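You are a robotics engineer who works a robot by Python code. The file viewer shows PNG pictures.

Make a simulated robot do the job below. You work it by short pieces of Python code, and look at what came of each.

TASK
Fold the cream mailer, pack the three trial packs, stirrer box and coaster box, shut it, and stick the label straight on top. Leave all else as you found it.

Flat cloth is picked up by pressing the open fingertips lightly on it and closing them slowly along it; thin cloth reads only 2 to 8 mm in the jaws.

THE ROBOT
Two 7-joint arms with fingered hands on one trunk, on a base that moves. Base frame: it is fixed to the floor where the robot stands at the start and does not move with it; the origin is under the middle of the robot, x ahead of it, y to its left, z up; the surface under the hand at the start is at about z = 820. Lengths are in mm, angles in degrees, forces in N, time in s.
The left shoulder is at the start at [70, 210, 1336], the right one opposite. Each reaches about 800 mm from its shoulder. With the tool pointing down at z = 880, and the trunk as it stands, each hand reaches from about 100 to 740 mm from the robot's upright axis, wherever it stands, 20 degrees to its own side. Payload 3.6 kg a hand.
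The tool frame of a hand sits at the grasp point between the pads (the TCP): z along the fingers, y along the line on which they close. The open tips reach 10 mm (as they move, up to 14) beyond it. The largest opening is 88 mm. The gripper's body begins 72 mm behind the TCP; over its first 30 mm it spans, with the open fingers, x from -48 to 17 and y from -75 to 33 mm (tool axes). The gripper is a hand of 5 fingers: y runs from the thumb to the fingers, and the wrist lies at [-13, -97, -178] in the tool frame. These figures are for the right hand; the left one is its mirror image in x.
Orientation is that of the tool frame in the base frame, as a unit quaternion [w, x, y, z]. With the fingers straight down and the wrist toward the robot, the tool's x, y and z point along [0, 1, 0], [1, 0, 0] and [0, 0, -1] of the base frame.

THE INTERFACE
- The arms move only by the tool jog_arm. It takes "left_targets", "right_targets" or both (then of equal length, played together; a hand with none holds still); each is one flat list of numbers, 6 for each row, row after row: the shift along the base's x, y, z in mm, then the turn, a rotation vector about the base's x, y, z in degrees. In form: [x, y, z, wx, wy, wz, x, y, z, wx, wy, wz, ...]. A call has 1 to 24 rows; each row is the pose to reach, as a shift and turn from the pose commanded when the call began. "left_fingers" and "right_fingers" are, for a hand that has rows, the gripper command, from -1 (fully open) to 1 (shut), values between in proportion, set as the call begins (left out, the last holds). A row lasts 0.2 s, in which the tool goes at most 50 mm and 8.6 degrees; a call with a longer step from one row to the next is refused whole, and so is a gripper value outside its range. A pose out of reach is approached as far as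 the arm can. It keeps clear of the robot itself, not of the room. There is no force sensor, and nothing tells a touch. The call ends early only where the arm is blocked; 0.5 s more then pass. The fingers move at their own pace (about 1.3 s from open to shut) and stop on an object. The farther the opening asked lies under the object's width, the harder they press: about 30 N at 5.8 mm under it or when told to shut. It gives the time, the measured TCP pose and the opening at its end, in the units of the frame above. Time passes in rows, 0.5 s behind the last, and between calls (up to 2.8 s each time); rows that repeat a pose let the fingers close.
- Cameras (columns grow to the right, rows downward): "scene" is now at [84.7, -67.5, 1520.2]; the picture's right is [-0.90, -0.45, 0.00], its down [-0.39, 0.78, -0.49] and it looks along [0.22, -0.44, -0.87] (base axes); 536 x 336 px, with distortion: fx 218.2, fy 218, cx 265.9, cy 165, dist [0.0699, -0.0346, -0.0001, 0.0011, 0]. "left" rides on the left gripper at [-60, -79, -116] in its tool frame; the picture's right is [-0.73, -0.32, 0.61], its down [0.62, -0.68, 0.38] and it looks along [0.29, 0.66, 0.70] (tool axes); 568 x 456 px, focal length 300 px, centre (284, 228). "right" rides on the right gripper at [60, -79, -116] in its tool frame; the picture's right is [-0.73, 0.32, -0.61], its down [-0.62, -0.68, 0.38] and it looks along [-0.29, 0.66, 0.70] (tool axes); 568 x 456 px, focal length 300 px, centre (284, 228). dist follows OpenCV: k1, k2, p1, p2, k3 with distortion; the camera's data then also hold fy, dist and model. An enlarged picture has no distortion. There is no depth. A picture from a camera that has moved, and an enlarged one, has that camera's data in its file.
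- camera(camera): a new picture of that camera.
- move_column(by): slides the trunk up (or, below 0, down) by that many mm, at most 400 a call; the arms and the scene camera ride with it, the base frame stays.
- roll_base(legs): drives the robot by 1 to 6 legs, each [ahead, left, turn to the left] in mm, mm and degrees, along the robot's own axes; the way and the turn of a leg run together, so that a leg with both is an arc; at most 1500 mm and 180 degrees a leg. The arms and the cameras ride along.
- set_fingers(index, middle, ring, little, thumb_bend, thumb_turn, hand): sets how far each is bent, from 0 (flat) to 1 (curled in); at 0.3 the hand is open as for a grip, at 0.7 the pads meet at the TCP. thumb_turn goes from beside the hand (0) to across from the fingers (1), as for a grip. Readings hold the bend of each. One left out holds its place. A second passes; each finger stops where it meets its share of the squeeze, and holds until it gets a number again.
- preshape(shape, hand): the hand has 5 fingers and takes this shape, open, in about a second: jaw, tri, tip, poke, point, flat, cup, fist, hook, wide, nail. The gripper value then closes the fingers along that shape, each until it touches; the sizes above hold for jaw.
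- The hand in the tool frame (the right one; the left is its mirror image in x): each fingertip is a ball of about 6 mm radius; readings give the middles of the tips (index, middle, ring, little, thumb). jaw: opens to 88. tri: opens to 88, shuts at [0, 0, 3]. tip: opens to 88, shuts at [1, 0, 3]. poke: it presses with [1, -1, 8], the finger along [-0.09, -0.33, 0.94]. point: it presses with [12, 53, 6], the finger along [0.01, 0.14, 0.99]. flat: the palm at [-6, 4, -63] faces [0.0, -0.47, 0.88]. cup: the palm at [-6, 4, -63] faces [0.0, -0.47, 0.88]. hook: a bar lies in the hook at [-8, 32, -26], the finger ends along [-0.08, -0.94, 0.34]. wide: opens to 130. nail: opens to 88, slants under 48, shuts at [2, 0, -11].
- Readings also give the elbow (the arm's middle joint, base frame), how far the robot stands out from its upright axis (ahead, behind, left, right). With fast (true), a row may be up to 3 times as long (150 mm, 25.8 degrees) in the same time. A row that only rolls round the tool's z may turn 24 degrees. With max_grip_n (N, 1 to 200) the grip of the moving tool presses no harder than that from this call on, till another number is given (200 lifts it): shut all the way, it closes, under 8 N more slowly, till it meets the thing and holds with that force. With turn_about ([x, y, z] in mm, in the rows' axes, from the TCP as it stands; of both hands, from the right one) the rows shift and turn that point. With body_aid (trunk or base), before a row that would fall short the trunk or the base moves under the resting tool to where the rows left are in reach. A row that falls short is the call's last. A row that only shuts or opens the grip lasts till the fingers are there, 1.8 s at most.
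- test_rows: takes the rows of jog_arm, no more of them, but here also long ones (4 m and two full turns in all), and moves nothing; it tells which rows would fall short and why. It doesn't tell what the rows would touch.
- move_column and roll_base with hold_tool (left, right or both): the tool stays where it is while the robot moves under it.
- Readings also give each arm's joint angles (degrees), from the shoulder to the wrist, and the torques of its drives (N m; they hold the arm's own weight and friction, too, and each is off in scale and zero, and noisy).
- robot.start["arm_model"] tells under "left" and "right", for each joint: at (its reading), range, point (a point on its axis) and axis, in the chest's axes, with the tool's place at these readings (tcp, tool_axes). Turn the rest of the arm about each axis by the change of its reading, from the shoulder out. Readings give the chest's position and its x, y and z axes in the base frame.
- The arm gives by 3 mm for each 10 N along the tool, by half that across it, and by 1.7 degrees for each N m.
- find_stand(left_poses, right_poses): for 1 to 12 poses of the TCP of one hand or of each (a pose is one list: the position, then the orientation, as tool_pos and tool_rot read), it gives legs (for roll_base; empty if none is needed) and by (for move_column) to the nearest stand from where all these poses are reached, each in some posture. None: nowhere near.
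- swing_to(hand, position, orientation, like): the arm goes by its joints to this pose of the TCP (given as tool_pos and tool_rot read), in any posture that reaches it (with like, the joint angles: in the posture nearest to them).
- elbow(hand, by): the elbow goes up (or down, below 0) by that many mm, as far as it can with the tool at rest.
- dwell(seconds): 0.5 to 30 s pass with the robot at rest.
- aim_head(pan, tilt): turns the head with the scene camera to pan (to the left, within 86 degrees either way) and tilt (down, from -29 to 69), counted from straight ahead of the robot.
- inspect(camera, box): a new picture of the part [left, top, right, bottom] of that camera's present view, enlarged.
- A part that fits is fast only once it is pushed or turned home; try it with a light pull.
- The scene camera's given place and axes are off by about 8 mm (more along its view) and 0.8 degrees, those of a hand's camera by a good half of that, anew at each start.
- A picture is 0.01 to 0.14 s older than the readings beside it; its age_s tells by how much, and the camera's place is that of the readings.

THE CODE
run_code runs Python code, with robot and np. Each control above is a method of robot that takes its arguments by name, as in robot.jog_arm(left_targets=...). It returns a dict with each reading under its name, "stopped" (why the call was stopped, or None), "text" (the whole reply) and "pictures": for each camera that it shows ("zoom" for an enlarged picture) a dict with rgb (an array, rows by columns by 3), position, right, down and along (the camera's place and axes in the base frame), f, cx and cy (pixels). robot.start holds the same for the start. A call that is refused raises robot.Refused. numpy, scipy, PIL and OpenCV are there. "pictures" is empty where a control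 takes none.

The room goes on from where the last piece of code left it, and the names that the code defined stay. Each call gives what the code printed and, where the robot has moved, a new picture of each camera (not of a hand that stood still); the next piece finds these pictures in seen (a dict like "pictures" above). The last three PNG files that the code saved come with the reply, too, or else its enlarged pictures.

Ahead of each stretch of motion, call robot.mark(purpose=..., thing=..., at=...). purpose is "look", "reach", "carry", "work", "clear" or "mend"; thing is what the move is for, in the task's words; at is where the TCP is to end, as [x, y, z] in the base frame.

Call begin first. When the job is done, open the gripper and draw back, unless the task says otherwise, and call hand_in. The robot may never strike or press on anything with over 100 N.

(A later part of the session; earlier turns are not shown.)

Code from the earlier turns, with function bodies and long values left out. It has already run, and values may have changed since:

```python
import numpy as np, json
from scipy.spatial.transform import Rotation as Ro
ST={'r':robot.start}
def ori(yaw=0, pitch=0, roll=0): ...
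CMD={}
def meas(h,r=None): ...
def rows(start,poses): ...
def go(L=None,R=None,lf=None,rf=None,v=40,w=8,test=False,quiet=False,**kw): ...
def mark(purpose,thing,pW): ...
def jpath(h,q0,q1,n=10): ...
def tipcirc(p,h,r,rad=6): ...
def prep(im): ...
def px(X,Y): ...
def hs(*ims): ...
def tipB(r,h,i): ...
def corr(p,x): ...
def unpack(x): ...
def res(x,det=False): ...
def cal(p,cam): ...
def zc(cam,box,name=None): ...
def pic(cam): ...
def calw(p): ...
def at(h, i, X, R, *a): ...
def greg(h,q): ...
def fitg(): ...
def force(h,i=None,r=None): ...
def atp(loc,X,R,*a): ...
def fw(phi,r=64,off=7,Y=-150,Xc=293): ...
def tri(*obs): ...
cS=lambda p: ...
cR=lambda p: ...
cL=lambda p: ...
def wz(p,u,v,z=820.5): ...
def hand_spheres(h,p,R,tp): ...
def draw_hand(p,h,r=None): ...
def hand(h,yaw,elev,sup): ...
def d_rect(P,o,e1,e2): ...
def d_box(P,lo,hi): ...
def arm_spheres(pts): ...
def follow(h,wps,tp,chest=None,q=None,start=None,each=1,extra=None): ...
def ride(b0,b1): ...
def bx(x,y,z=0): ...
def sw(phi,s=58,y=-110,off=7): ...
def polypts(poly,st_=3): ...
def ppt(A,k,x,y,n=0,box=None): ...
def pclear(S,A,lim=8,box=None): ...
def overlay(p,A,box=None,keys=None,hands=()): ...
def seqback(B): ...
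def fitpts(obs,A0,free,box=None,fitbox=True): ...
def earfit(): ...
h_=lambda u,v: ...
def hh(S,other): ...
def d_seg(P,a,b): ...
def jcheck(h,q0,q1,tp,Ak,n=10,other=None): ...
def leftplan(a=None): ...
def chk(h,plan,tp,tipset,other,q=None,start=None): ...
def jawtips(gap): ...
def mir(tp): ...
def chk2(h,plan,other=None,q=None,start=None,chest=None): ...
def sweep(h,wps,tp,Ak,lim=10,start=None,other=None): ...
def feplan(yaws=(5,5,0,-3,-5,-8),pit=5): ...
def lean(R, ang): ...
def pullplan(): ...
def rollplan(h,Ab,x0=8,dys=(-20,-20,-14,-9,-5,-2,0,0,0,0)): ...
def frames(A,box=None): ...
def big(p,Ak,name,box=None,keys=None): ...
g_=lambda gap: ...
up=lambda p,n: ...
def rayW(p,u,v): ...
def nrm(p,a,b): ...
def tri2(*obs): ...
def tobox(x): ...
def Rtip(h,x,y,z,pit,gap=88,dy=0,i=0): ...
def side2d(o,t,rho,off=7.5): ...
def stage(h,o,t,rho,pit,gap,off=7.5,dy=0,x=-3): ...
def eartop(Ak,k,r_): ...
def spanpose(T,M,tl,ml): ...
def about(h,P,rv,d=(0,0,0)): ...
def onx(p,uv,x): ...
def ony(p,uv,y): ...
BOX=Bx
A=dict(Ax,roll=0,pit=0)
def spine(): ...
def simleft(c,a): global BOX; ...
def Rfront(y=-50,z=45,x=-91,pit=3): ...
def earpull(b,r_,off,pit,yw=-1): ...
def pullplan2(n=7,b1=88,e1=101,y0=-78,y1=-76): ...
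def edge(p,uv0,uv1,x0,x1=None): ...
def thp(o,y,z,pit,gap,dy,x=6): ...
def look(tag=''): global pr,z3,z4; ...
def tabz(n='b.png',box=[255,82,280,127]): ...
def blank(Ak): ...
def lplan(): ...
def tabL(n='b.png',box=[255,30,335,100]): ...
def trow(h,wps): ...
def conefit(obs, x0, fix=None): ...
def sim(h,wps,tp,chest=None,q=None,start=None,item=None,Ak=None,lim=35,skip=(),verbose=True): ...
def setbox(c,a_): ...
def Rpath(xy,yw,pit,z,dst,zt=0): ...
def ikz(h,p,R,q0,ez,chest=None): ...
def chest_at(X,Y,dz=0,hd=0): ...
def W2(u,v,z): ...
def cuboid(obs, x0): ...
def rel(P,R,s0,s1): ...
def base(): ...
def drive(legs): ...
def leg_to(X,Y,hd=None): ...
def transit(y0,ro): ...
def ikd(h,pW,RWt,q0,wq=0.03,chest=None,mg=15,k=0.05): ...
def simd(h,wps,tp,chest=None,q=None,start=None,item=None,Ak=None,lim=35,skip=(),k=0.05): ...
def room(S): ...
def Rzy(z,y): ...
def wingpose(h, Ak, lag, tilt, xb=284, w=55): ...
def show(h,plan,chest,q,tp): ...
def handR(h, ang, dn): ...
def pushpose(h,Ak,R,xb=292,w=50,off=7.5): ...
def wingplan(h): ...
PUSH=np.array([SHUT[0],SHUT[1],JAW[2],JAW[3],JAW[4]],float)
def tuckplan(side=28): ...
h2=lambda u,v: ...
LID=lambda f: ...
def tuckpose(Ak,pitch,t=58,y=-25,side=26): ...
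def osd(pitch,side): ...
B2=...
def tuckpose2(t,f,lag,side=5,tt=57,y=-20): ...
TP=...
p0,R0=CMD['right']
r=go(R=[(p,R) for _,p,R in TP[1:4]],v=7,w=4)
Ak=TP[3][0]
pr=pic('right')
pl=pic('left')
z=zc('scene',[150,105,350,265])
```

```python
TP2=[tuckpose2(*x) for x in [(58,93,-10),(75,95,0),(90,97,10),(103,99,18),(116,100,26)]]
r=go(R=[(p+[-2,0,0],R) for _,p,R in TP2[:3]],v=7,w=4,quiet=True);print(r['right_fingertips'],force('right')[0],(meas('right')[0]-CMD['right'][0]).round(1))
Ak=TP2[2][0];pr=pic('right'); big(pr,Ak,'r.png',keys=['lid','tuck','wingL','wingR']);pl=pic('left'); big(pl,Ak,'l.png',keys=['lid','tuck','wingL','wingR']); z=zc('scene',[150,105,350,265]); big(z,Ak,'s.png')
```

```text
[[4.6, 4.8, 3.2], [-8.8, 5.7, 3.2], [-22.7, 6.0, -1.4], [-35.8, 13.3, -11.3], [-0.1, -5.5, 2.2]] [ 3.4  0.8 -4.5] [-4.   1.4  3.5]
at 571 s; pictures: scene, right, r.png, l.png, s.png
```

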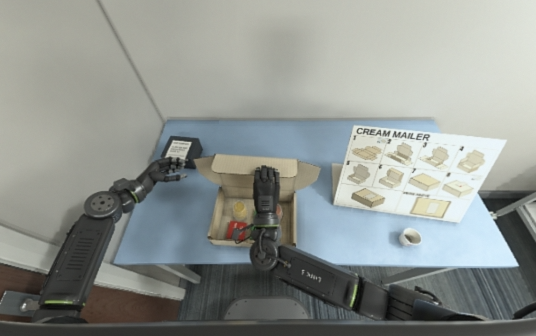

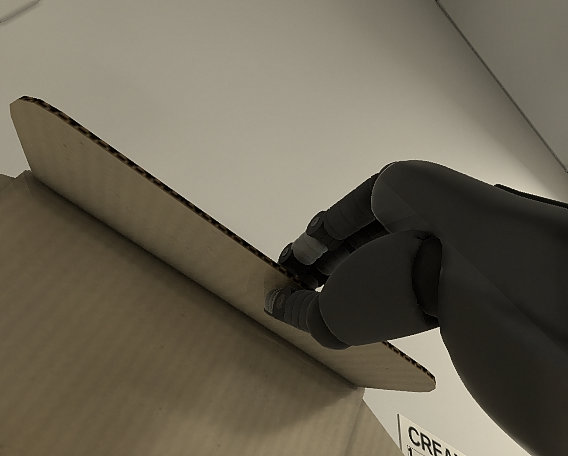

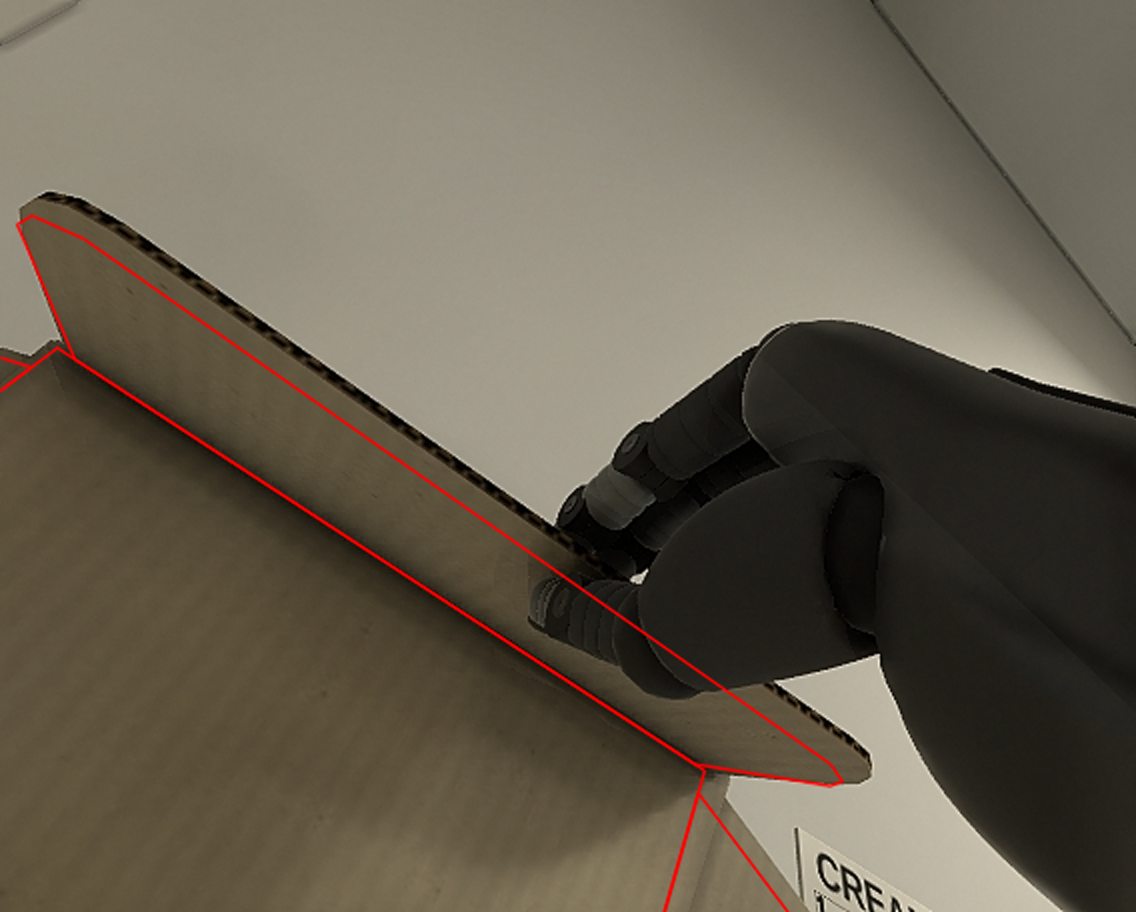

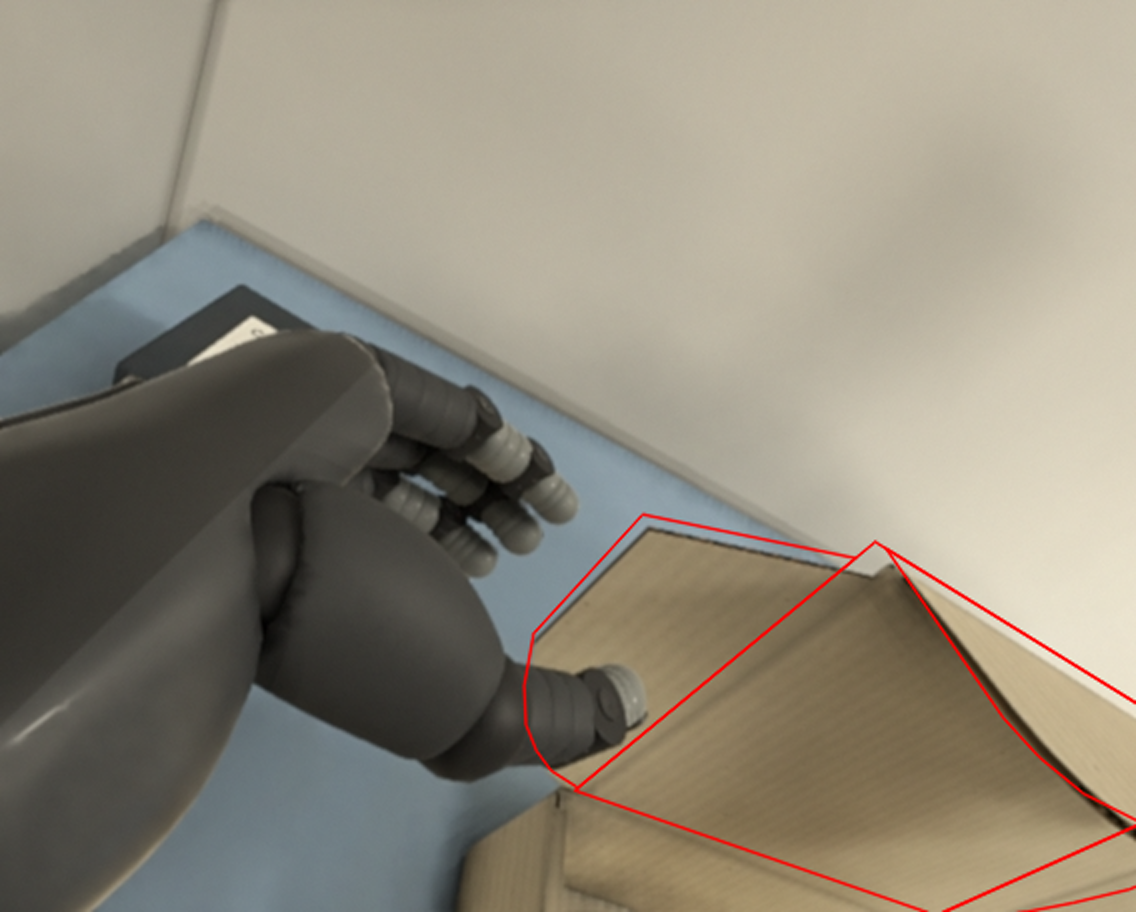

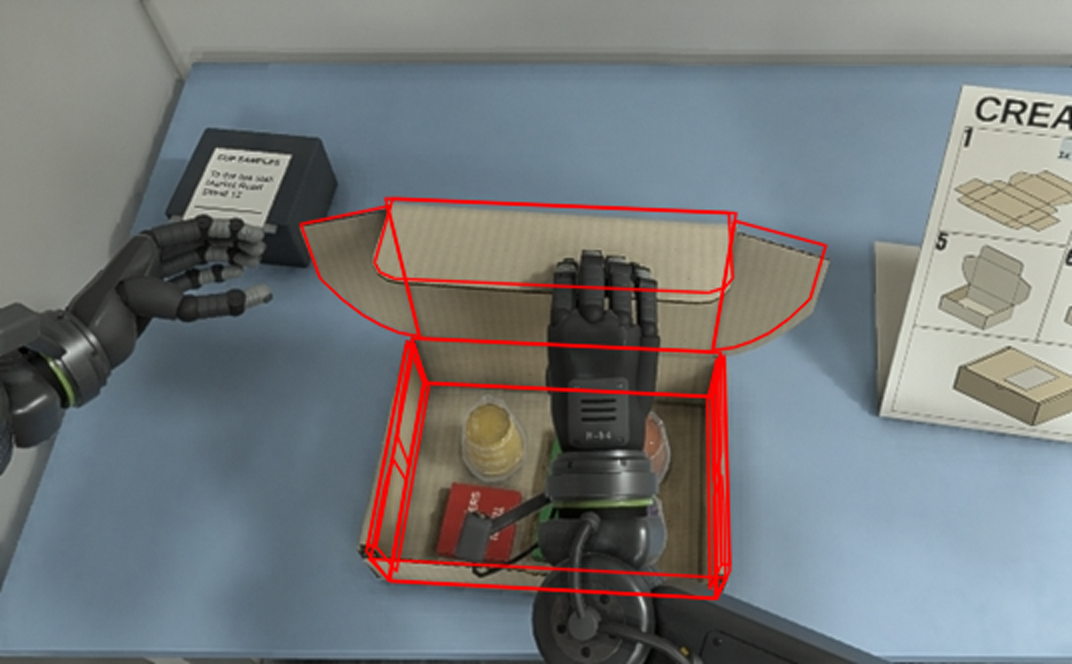

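```python
TP3=[tuckpose2(*x) for x in [(103,99,18),(114,101,25),(123,103,30)]]
show('right',TP3,None,ST['r']['right_joint angles'],jawtips(3))
r=go(R=[(p+[-2,0,0],R) for _,p,R in TP3],v=7,w=4);print(r['right_fingertips'],force('right')[0])
Ak=TP3[2][0];pr=pic('right'); big(pr,Ak,'r.png',keys=['lid','tuck','wingL','wingR']);pl=pic('left'); big(pl,Ak,'l.png',keys=['lid','tuck','wingL','wingR']); z=zc('scene',[150,105,350,265]); big(z,Ak,'s.png')
```

```text
[ 425. -145. 1063.] [   9   13  -65   86 -107  -68  113] e0 wr [ 230. -166. 1013.] elb [  94. -411. 1098.] {} {'tuck': (1, 'mi_t')}
[ 432. -146. 1053.] [   9   10  -62   81 -112  -68  118] e0 wr [ 239. -167.  996.] elb [  94. -401. 1096.] {} {'tuck': (1, 'ix_t')}
[ 440. -146. 1045.] [   9    8  -60   75 -117  -68  122] e0 wr [ 248. -168.  982.] elb [  95. -389. 1096.] {} {'tuck': (0, 'ix_t')}
t 572.3 stopped None
left W [ 447.3   85.4 1035.8] off [-0.5 -4.2 -0.3] [ 0.  -0.6  0.2] w 38.9 jaw q [ -9  28   5  95  95 -38  12] elb [  11.  192. 1123.]
right W [ 435.3 -145.3 1049.4] off [-2.6  0.8  4.1] [ 0.3 -0.9 -0.3] w 0.8 jaw q [  12   10  -66   76 -112  -73  120] elb [ 109. -397. 1101.]
[[5.0, 5.5, 2.5], [-8.4, 8.2, 4.1], [-22.7, 6.0, -1.4], [-35.8, 13.3, -11.3], [0.3, -6.0, 2.1]] [  2.8   1.8 -10.8]
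at 572 s; pictures: scene, right, r.png, l.png, s.png
```

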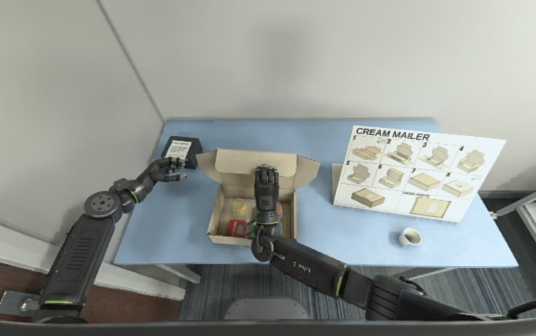

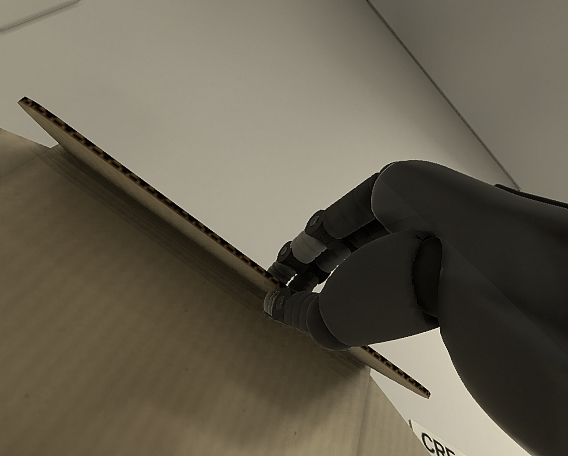

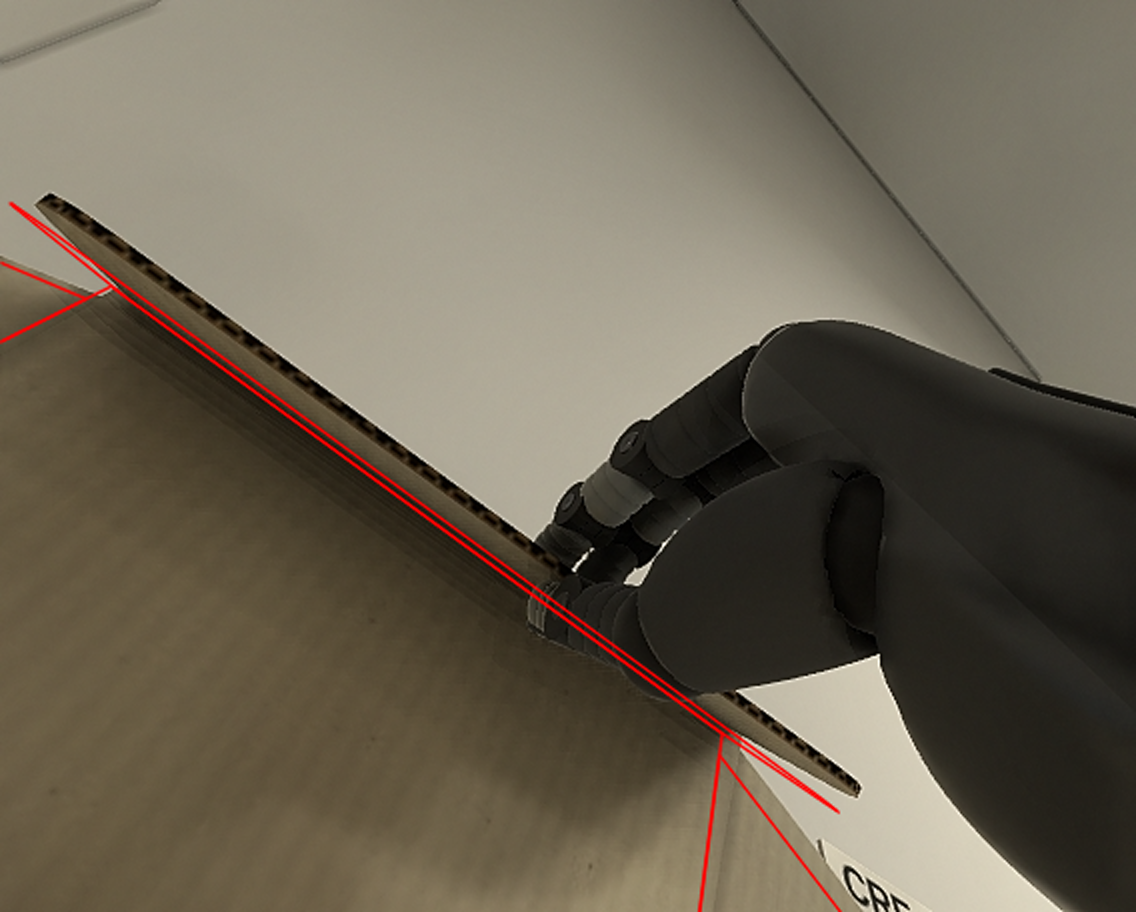

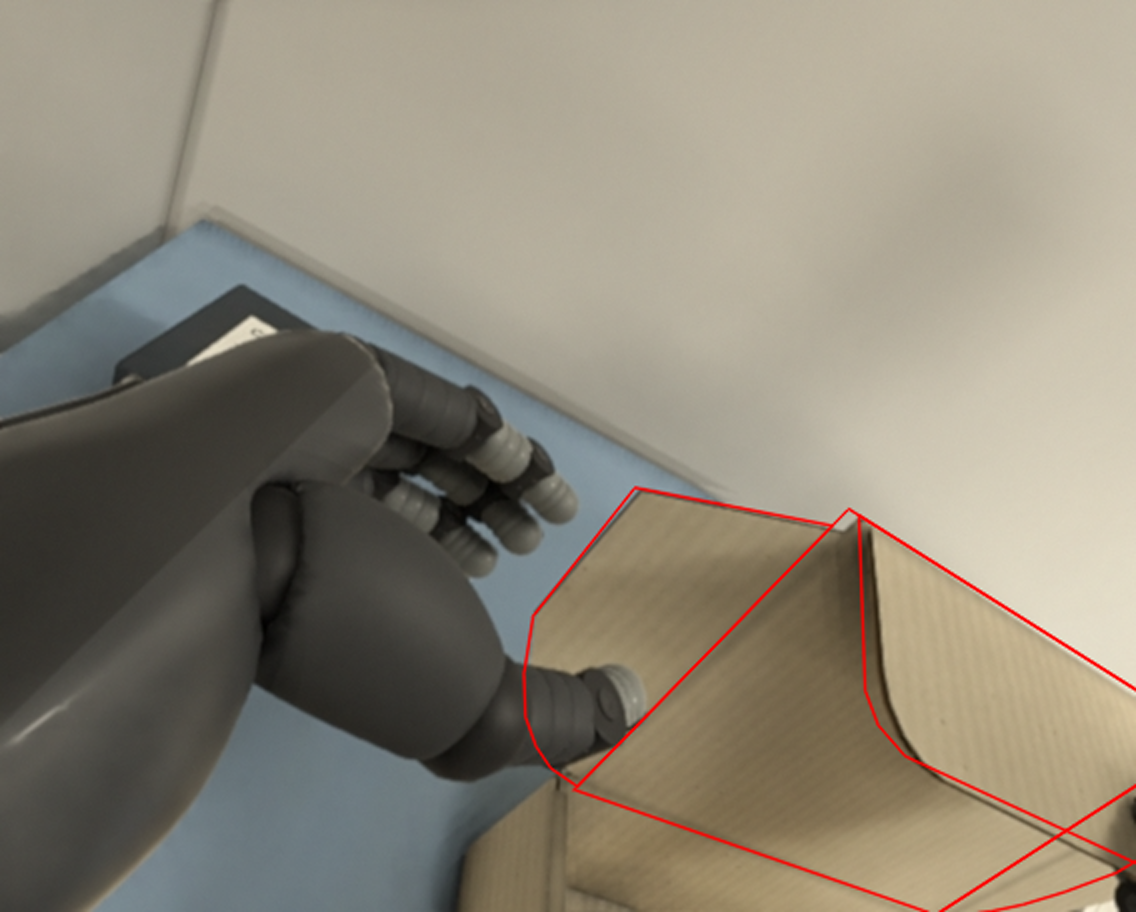

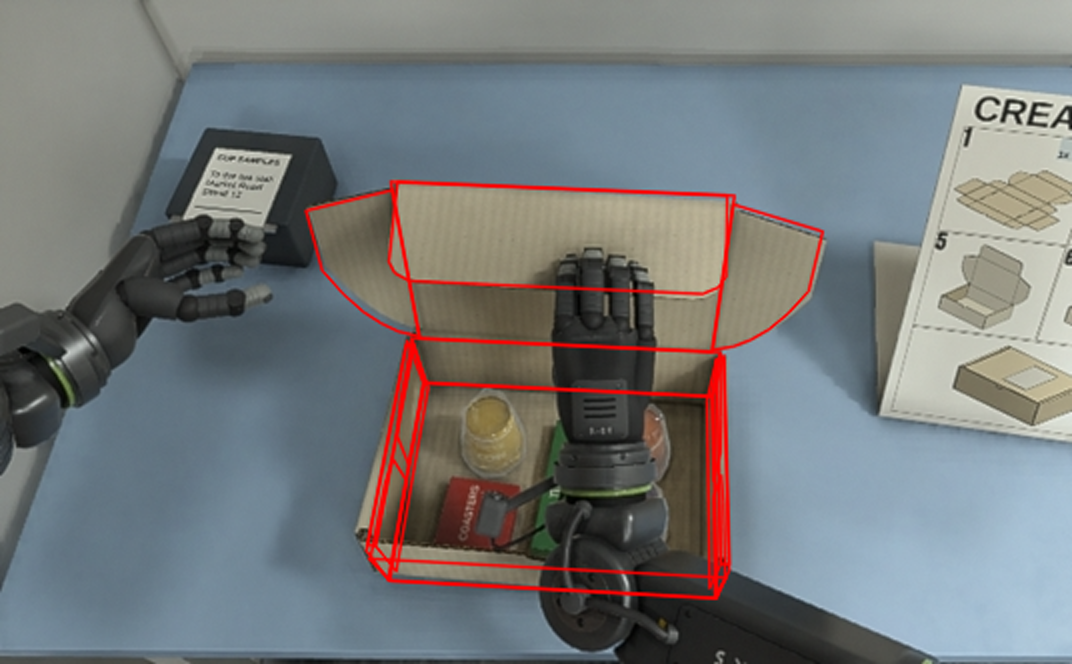

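```python
TB=[tuckpose2(*x) for x in [(106,99,20),(90,97,10),(72,96,0)]]
r=go(R=[(p+[-2,0,0],R) for _,p,R in TB],v=10,w=5,quiet=True)
pe,Re=CMD['right']
mark('clear','mailer tuck flap',pe-Re[:,2]*45)
r=go(R=[(pe,Re),(pe,Re),(pe-Re[:,2]*45+[0,-15,0],Re,20)],rf=g_(44))
pl=pic('left'); up(pl,'l.png'); pr=pic('right'); up(pr,'r.png'); z=zc('scene',[150,105,350,265]); up(z,'s.png')
```

```text
t 577.0 stopped None
left W [ 449.    85.8 1035.1] off [ 1.2 -3.8 -1. ] [ 0.1 -0.4  0.1] w 38.9 jaw q [ -9  28   5  95  95 -38  12] elb [  11.  192. 1123.]
right W [ 375.6 -165.3 1111.9] off [-2.5 -3.   1.4] [ 0.1 -0.1 -0.3] w 43.5 jaw q [ -2  18 -61 112 -95 -62  93] elb [  40. -442. 1097.]
at 577 s; pictures: scene, right, l.png, r.png, s.png
```

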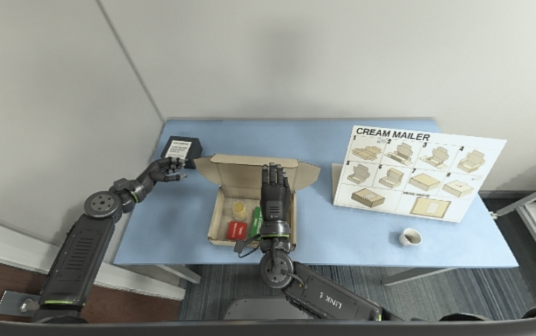

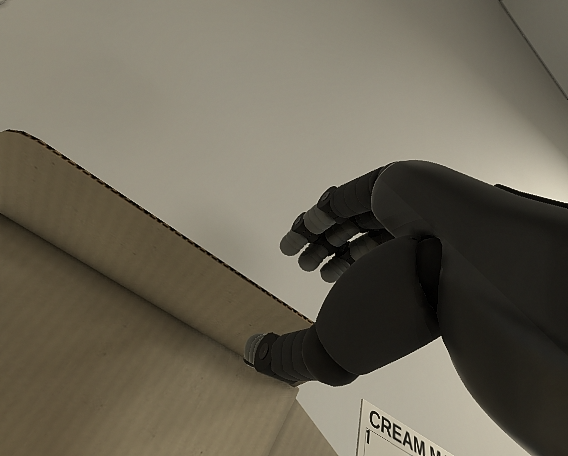

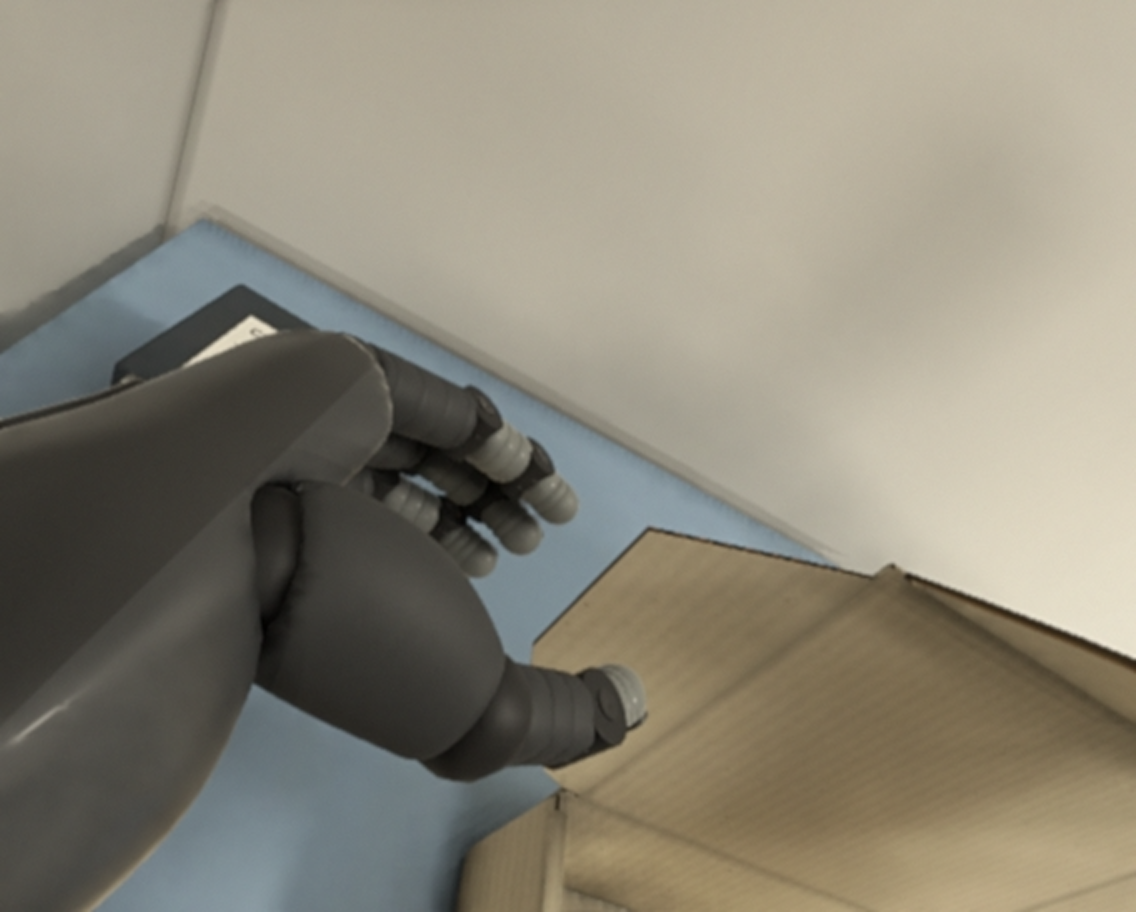

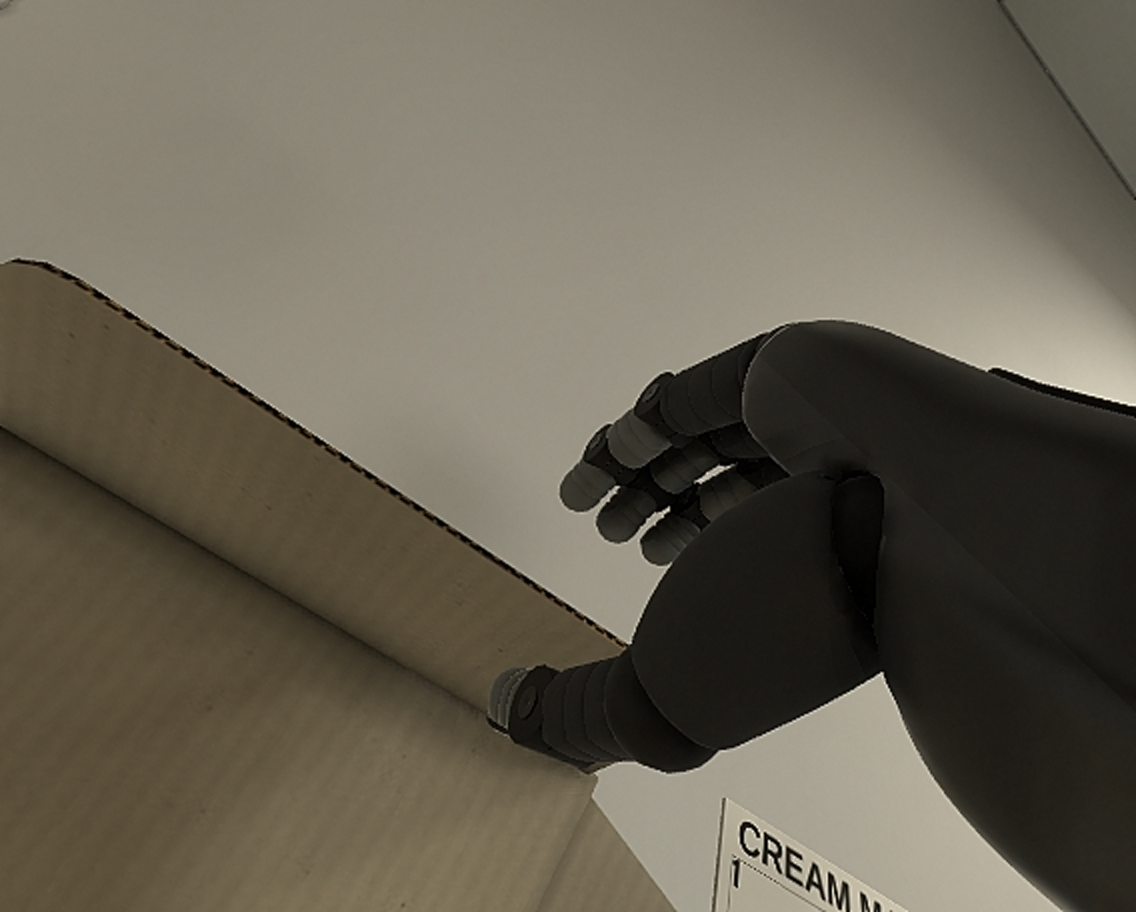

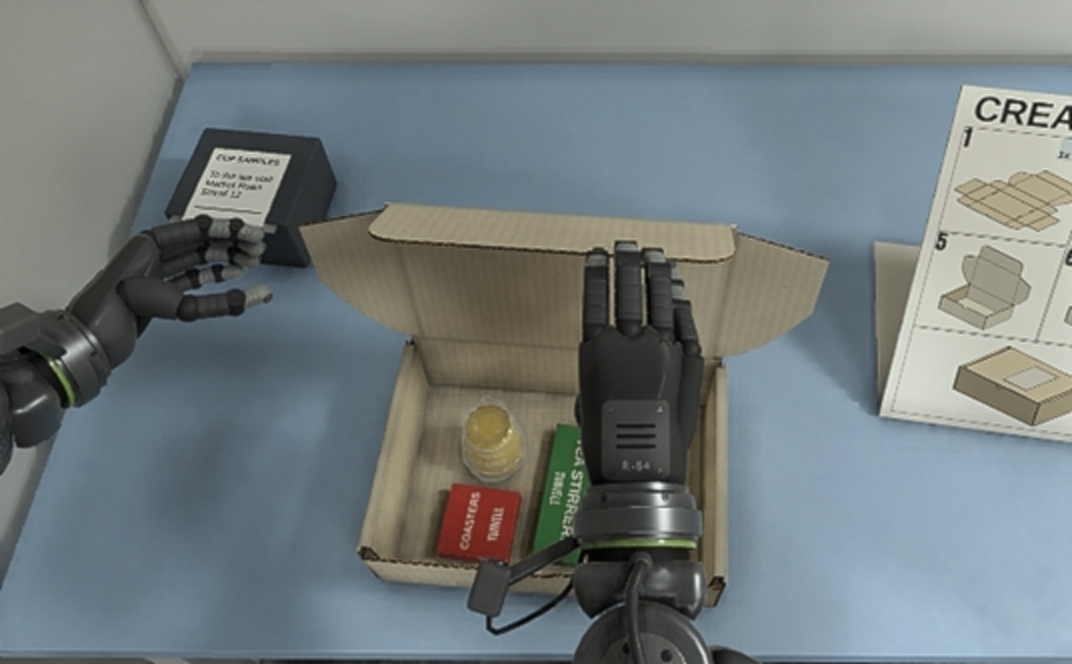

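```python
obs=[(z,'base',(-89,134),h2(380,580)),(z,'base',(-89,-134),h2(716,606)),(z,'lid',(333,123),h2(386,204)),(z,'lid',(333,-123),h2(737,226)),(z,'wingL',(302,191),h2(300,226)),(z,'wingL',(240,191),h2(319,279)),(z,'wingR',(302,-191),h2(829,261)),(z,'wingR',(240,-191),h2(814,312)),
(z,'lid',(164.5,123),h2(418,339)),(z,'tuck',(405,102),h2(390,240)),(z,'tuck',(405,-102),h2(712,262)),
(pl,'wingL',(302,191),h2(649,528)),(pl,'lid',(333,123),h2(892,565)),(pl,'wingL',(240,191),h2(535,642)),
(pr,'lid',(333,-123),h2(598,778)),(pr,'tuck',(405,102),h2(45,264))]
A2,B2=fitpts(obs,dict(A,tuck=60,lid=-3),['back','lid','tuck','wingL','wingR','dz'])
A.update(A2);BOX.update(B2);print(180-A['back']-A['lid'])
def wingpose(h,Ak,lead,lag,tilt=42,xb=282,w=43):
    sg=1 if h=='left' else -1;k='wingL' if h=='left' else 'wingR'
    P=ppt(Ak,k,xb,sg*(123+w),0);R,t=frames(dict(Ak,**{k:Ak[k]+lead}))[k]
    s_,w_,n_=R[:,0],sg*R[:,1],R[:,2];b_=np.radians(tilt)
    Rt=Rzy(-(np.cos(b_)*w_+np.sin(b_)*s_),-n_)@Ro.from_rotvec([np.radians(lag),0,0]).as_matrix()
    return P-Rt@np.array([0,0,2.5]),Rt
F0=180-A['back']-A['lid']
SEQ=[(0,F0,3,-10),(12,F0,8,-10),(25,F0,9,-5),(40,F0,9,4),(55,F0-1,8,12),(70,F0-2,5,18),(82,F0-3,0,20)]
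def wingplan(h,seq=None):
    out=[]
    for t,f,ld,lg in seq or SEQ:
        Ak=dict(A,wingL=t,wingR=t,lid=LID(f));out.append((Ak,)+wingpose(h,Ak,ld,lg))
    return out
for h,q0 in (('left',ST['r']['left_joint angles']),('right',[10,30,-20,90,30,-50,40])):
    pl_=wingplan(h);show(h,pl_,None,q0,jawtips(3))
    Ak,p,R=pl_[0];Rk,tk=frames(Ak)['wingL' if h=='left' else 'wingR'];print(((p+(jawtips(2)*[1 if h=='right' else -1,1,1])@R.T-tk)@Rk).round(1).T)
```

```text
fit {'back': 88.1, 'lid': -3.6, 'tuck': 60.2, 'wingL': -0.2, 'wingR': 0.3, 'dz': 1.3} [ 366.  -124.9] -3.9 res [0.7 0.3 0.8 0.6 1.2 0.7 0.3 1.3 1.7 2.6 0.4 0.9 1.9 0.8 0.5 1.9]
95.40966183428814
[ 478.   36. 1018.] [  3  29  -8  96  63 -46  19] e0 wr [ 363.  163. 1127.] elb [  72.  195. 1127.] {} {'wingL': (1, 'ix_t')}
[ 468.   35. 1019.] [ -5  14   1 108  34 -47  36] e0 wr [ 322.  121. 1131.] elb [  31.  126. 1097.] {} {'wingL': (1, 'ri_d')}
[ 459.   33. 1020.] [ -8   4   4 113  18 -52  44] e0 wr [ 305.   92. 1139.] elb [  18.   76. 1089.] {} {'wingL': (1, 'ix_t')}
[ 449.   27. 1021.] [ -9  -3   5 117   7 -58  52] e0 wr [ 298.   69. 1150.] elb [  14.   35. 1088.] {} {'wingL': (1, 'ix_t')}
[ 439.   19. 1021.] [-10  -9   5 119  -1 -60  60] e0 wr [ 288.   48. 1154.] elb [   5.    5. 1092.] {} {'wingL': (1, 'ix_t')}
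[ 431.   10. 1021.] [-13 -10   1 121 -10 -60  72] e0 wr [ 278.   25. 1154.] elb [  -7.   -4. 1095.] {} {'wingL': (1, 'ix_t')}
[4.260e+02 1.000e+00 1.021e+03] [-15 -10  -3 121 -18 -59  83] e0 wr [ 271.    4. 1152.] elb [ -16.   -5. 1096.] {} {'wingL': (1, 'ix_t')}
[[286.3 275.9 267.6 264.8 281.3]
 [163.7 173.1 184.8 201.1 164.8]
 [ -8.   -7.6  -7.4  -6.7   8.9]]
[ 455. -299. 1018.] [ -4  27 -14 108  37 -39  46] e0 wr [ 324. -410. 1127.] elb [  46. -502. 1119.] {} {'wingR': (1, 'ri_t')}
[ 446. -297. 1019.] [-12   8  -6 116   8 -45  56] e0 wr [ 289. -362. 1131.] elb [   2. -409. 1093.] {} {'wingR': (-1, 'ri_t')}
[ 437. -293. 1020.] [-14  -4  -5 119  -6 -50  61] e0 wr [ 276. -331. 1139.] elb [ -12. -350. 1093.] {} {'wingR': (-1, 'ri_t')}
[ 427. -287. 1021.] [-15  -9  -6 120 -16 -56  70] e0 wr [ 272. -308. 1150.] elb [ -15. -320. 1097.] {} {'wingR': (0, 'ri_t')}
[ 418. -278. 1021.] [-16 -10 -10 121 -25 -59  84] e0 wr [ 265. -285. 1154.] elb [ -21. -312. 1100.] {} {'wingR': (1, 'ri_t')}
[ 412. -267. 1021.] [-17 -10 -15 121 -33 -62  98] e0 wr [ 259. -261. 1154.] elb [ -25. -310. 1101.] {} {'wingR': (1, 'mi_t')}
[ 408. -258. 1021.] [-17 -10 -19 119 -40 -65 108] e0 wr [ 254. -240. 1152.] elb [ -25. -311. 1101.] {} {'wingR': (1, 'ix_t')}
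[[ 286.3  275.9  267.6  264.8  281.3]
 [-163.7 -173.1 -184.8 -201.1 -164.8]
 [  -8.    -7.6   -7.4   -6.7    8.9]]
at 577 s; pictures: none, as the robot has not moved
```

```python
WP={h:wingplan(h) for h in ('left','right')}
PRE={h:(WP[h][0][1]-WP[h][0][2][:,2]*48,WP[h][0][2]) for h in WP}
Rr=PRE['right'][1]
RA=[(np.array([372,-290,1085.]),Ro.from_matrix([CMD['right'][1],Rr]).mean(weights=[.35,.65]).as_matrix()),(PRE['right'][0]+[-22,-16,4],Rr),PRE['right'],WP['right'][0][1:]]
simd('right',RA,jawtips(40),lim=50)
LA=[PRE['left'],WP['left'][0][1:]]
simd('left',LA,jawtips(40),lim=50)
def pushpose(h,Ak,R,xb=286,w=42,off=6.5):
    sg=1 if h=='left' else -1;k='wingL' if h=='left' else 'wingR'
    P=ppt(Ak,k,xb,sg*(123+w),-off);return P-R@np.array([-sg*5,6,3.]),R
def pushplan(h,seq):
    out=[]
    for t,f,an,dn in seq:
        Ak=dict(A,wingL=t,wingR=t,lid=LID(f));out.append((Ak,)+pushpose(h,Ak,handR(h,an,dn)))
    return out
PS=[(92,90,50,32),(101,84,42,22),(101,70,38,16),(100,55,35,14),(98,45,33,14),(94,37,32,14)]
for h,q0 in (('left',[-15,-10,-3,121,-18,-59,83]),('right',[-17,-10,-19,119,-40,-65,108])):
    show(h,pushplan(h,PS),None,q0,PUSH)
print(Ro.from_matrix(WP['left'][-1][2]@handR('left',50,32).T).magnitude()*57.3)
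r_=go(L=LA+[x[1:] for x in WP['left']+pushplan('left',PS)],R=RA+[x[1:] for x in WP['right']+pushplan('right',PS)],test=True)
```

```text
0 [ 372. -290. 1085.] [ -7  52 -41 135 -31 -48 107] e0 elb [  36. -602. 1194.] {'h:box': 5}
1 [ 423. -349. 1055.] [ 12  67 -47 118  10 -22 109] e0 elb [  87. -643. 1263.] {'h:box': 28}
2 [ 445. -333. 1051.] [ 18  62 -51 114  14 -24 105] e0 elb [ 106. -630. 1247.] {'h:box': 19}
3 [ 455. -299. 1018.] [ 18  53 -53 108   9 -25 104] e0 elb [ 118. -600. 1209.] {'h:box': 13}
0 [ 473.   71. 1051.] [  3  38  -7 100  70 -46  21] e0 elb [  68.  234. 1151.] {'h:box': 17, 'a:wall': 24}
1 [ 478.   36. 1018.] [  4  32 -11  96  65 -42  21] e0 elb [  74.  209. 1135.] {'h:box': 12, 'a:wall': 36}
[ 414.   -3. 1020.] [-21   3  -2 120   8 -41  84] e0 wr [ 243.   50. 1115.] elb [ -49.   61. 1098.] {} {'wingL': (0, 'mi_t')}
[ 401.   -7. 1014.] [-23  16  -8 114  20 -20  85] e0 wr [ 225.   72. 1074.] elb [ -60.  129. 1112.] {} {'wingL': (0, 'mi_t')}
[375.  -5. 996.] [-25  25 -13 108  23  -2  87] e0 wr [ 199.   88. 1036.] elb [ -66.  171. 1129.] {} {'wingL': (0, 'mi_t')}
[352.  -2. 972.] [-25  30 -19 102  24   9  89] e0 wr [ 180.  100. 1003.] elb [ -62.  194. 1139.] {} {'wingL': (0, 'mi_t')}
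[341.   0. 952.] [-24  33 -23  97  23  15  91] e0 wr [172. 108. 983.] elb [ -54.  205. 1143.] {'wall': 53} {'wingL': (0, 'mi_t')}
[334.   4. 936.] [-22  34 -26  93  23  19  93] e0 wr [168. 115. 966.] elb [ -46.  209. 1143.] {'wall': 49} {'wingL': (0, 'mi_t')}
[ 397. -253. 1020.] [-23   0 -17 120 -27 -42 116] e0 wr [ 220. -281. 1115.] elb [ -61. -362. 1105.] {} {'wingR': (0, 'ix_t')}
[ 385. -246. 1014.] [-27   4 -16 115 -26 -22 119] e0 wr [ 199. -301. 1074.] elb [ -78. -386. 1111.] {} {'wingR': (0, 'ix_t')}
[ 359. -245.  996.] [-32   3 -13 110 -28  -5 119] e0 wr [ 171. -313. 1036.] elb [-100. -380. 1121.] {} {'wingR': (0, 'ix_t')}
[ 336. -244.  972.] [-33   2 -11 104 -28   6 118] e0 wr [ 151. -322. 1003.] elb [-109. -379. 1125.] {} {'wingR': (0, 'ix_t')}
[ 324. -245.  952.] [-33   3 -10 100 -27  11 118] e0 wr [ 142. -329.  983.] elb [-108. -384. 1125.] {} {'wingR': (0, 'ix_t')}
[ 317. -248.  936.] [-33   3  -9  96 -27  15 118] e0 wr [ 137. -335.  966.] elb [-105. -385. 1123.] {} {'wingR': (0, 'ix_t')}
18.86678133395488
35 rows: every row is in reach
left fingertips at the last pose, as now bent (base frame): [[343.0, -112.0, 935.0], [340.0, -110.0, 921.0], [336.0, -105.0, 908.0], [335.0, -94.0, 896.0], [291.0, -119.0, 940.0]]
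right fingertips at the last pose, as now bent (base frame): [[234.0, -360.0, 934.0], [231.0, -358.0, 921.0], [226.0, -360.0, 908.0], [216.0, -361.0, 897.0], [202.0, -314.0, 941.0]]
at 577 s; pictures: scene
```

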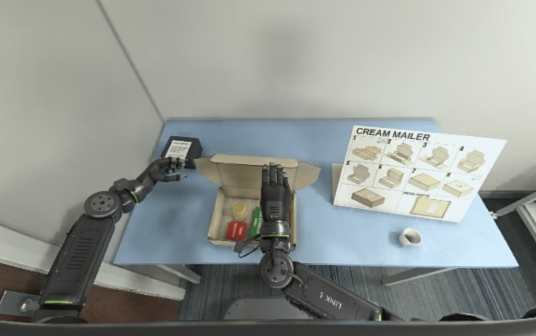

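```python
RA=[(np.array([345,-270,1085.]),RA[0][1]),(np.array([385,-345,1058.]),Rr),(WP['right'][0][1]+[-6,-46,24],Rr)]
LA=[(WP['left'][0][1]+[-3,46,18],WP['left'][0][2])]
simd('right',RA+[WP['right'][0][1:]],jawtips(40),lim=50);simd('left',LA+[WP['left'][0][1:]],jawtips(40),lim=50)
mark('reach','mailer lid wings',WP['right'][0][1])
r=go(L=[(LA[0][0],LA[0][1],8)],R=RA,rf=g_(40),v=34)
pl=pic('left'); big(pl,A,'l.png',keys=['lid','tuck','wingL','wingR']); pr=pic('right'); big(pr,A,'r.png',keys=['lid','tuck','wingL','wingR']); z=zc('scene',[150,105,350,265]); big(z,A,'s.png')
```

```text
0 [ 345. -270. 1085.] [-10  49 -44 138 -36 -51 106] e0 elb [  21. -591. 1182.] {'h:box': 16}
1 [ 385. -345. 1058.] [  0  69 -41 125   0 -24 117] e0 elb [  62. -650. 1271.] {'h:box': 48}
2 [ 449. -345. 1042.] [ 19  63 -53 112  13 -20 106] e0 elb [ 107. -632. 1251.] {'h:box': 20}
3 [ 455. -299. 1018.] [ 18  53 -53 108   8 -25 105] e0 elb [ 119. -601. 1211.] {'h:box': 16}
0 [ 475.   82. 1036.] [  3  37  -7  96  73 -45  16] e0 elb [  69.  234. 1151.] {'h:box': 19, 'a:wall': 24}
1 [ 478.   36. 1018.] [  4  32 -11  96  65 -43  21] e0 elb [  74.  208. 1134.] {'h:box': 12, 'a:wall': 36}
t 580.7 stopped None
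left W [ 477.7   76.6 1036.9] off [ 2.8 -5.   0.5] [-0.1 -0.1 -0.2] w 38.9 jaw q [  3  38  -7  96  74 -44  16] elb [  70.  235. 1154.]
right W [ 448.6 -342.7 1042. ] off [-0.3  2.4 -0.4] [-0.4  0.4 -0.1] w 39.6 jaw q [ 15  61 -48 113  17 -23 100] elb [ 102. -633. 1240.]
at 581 s; pictures: scene, right, left, l.png, r.png, s.png
```

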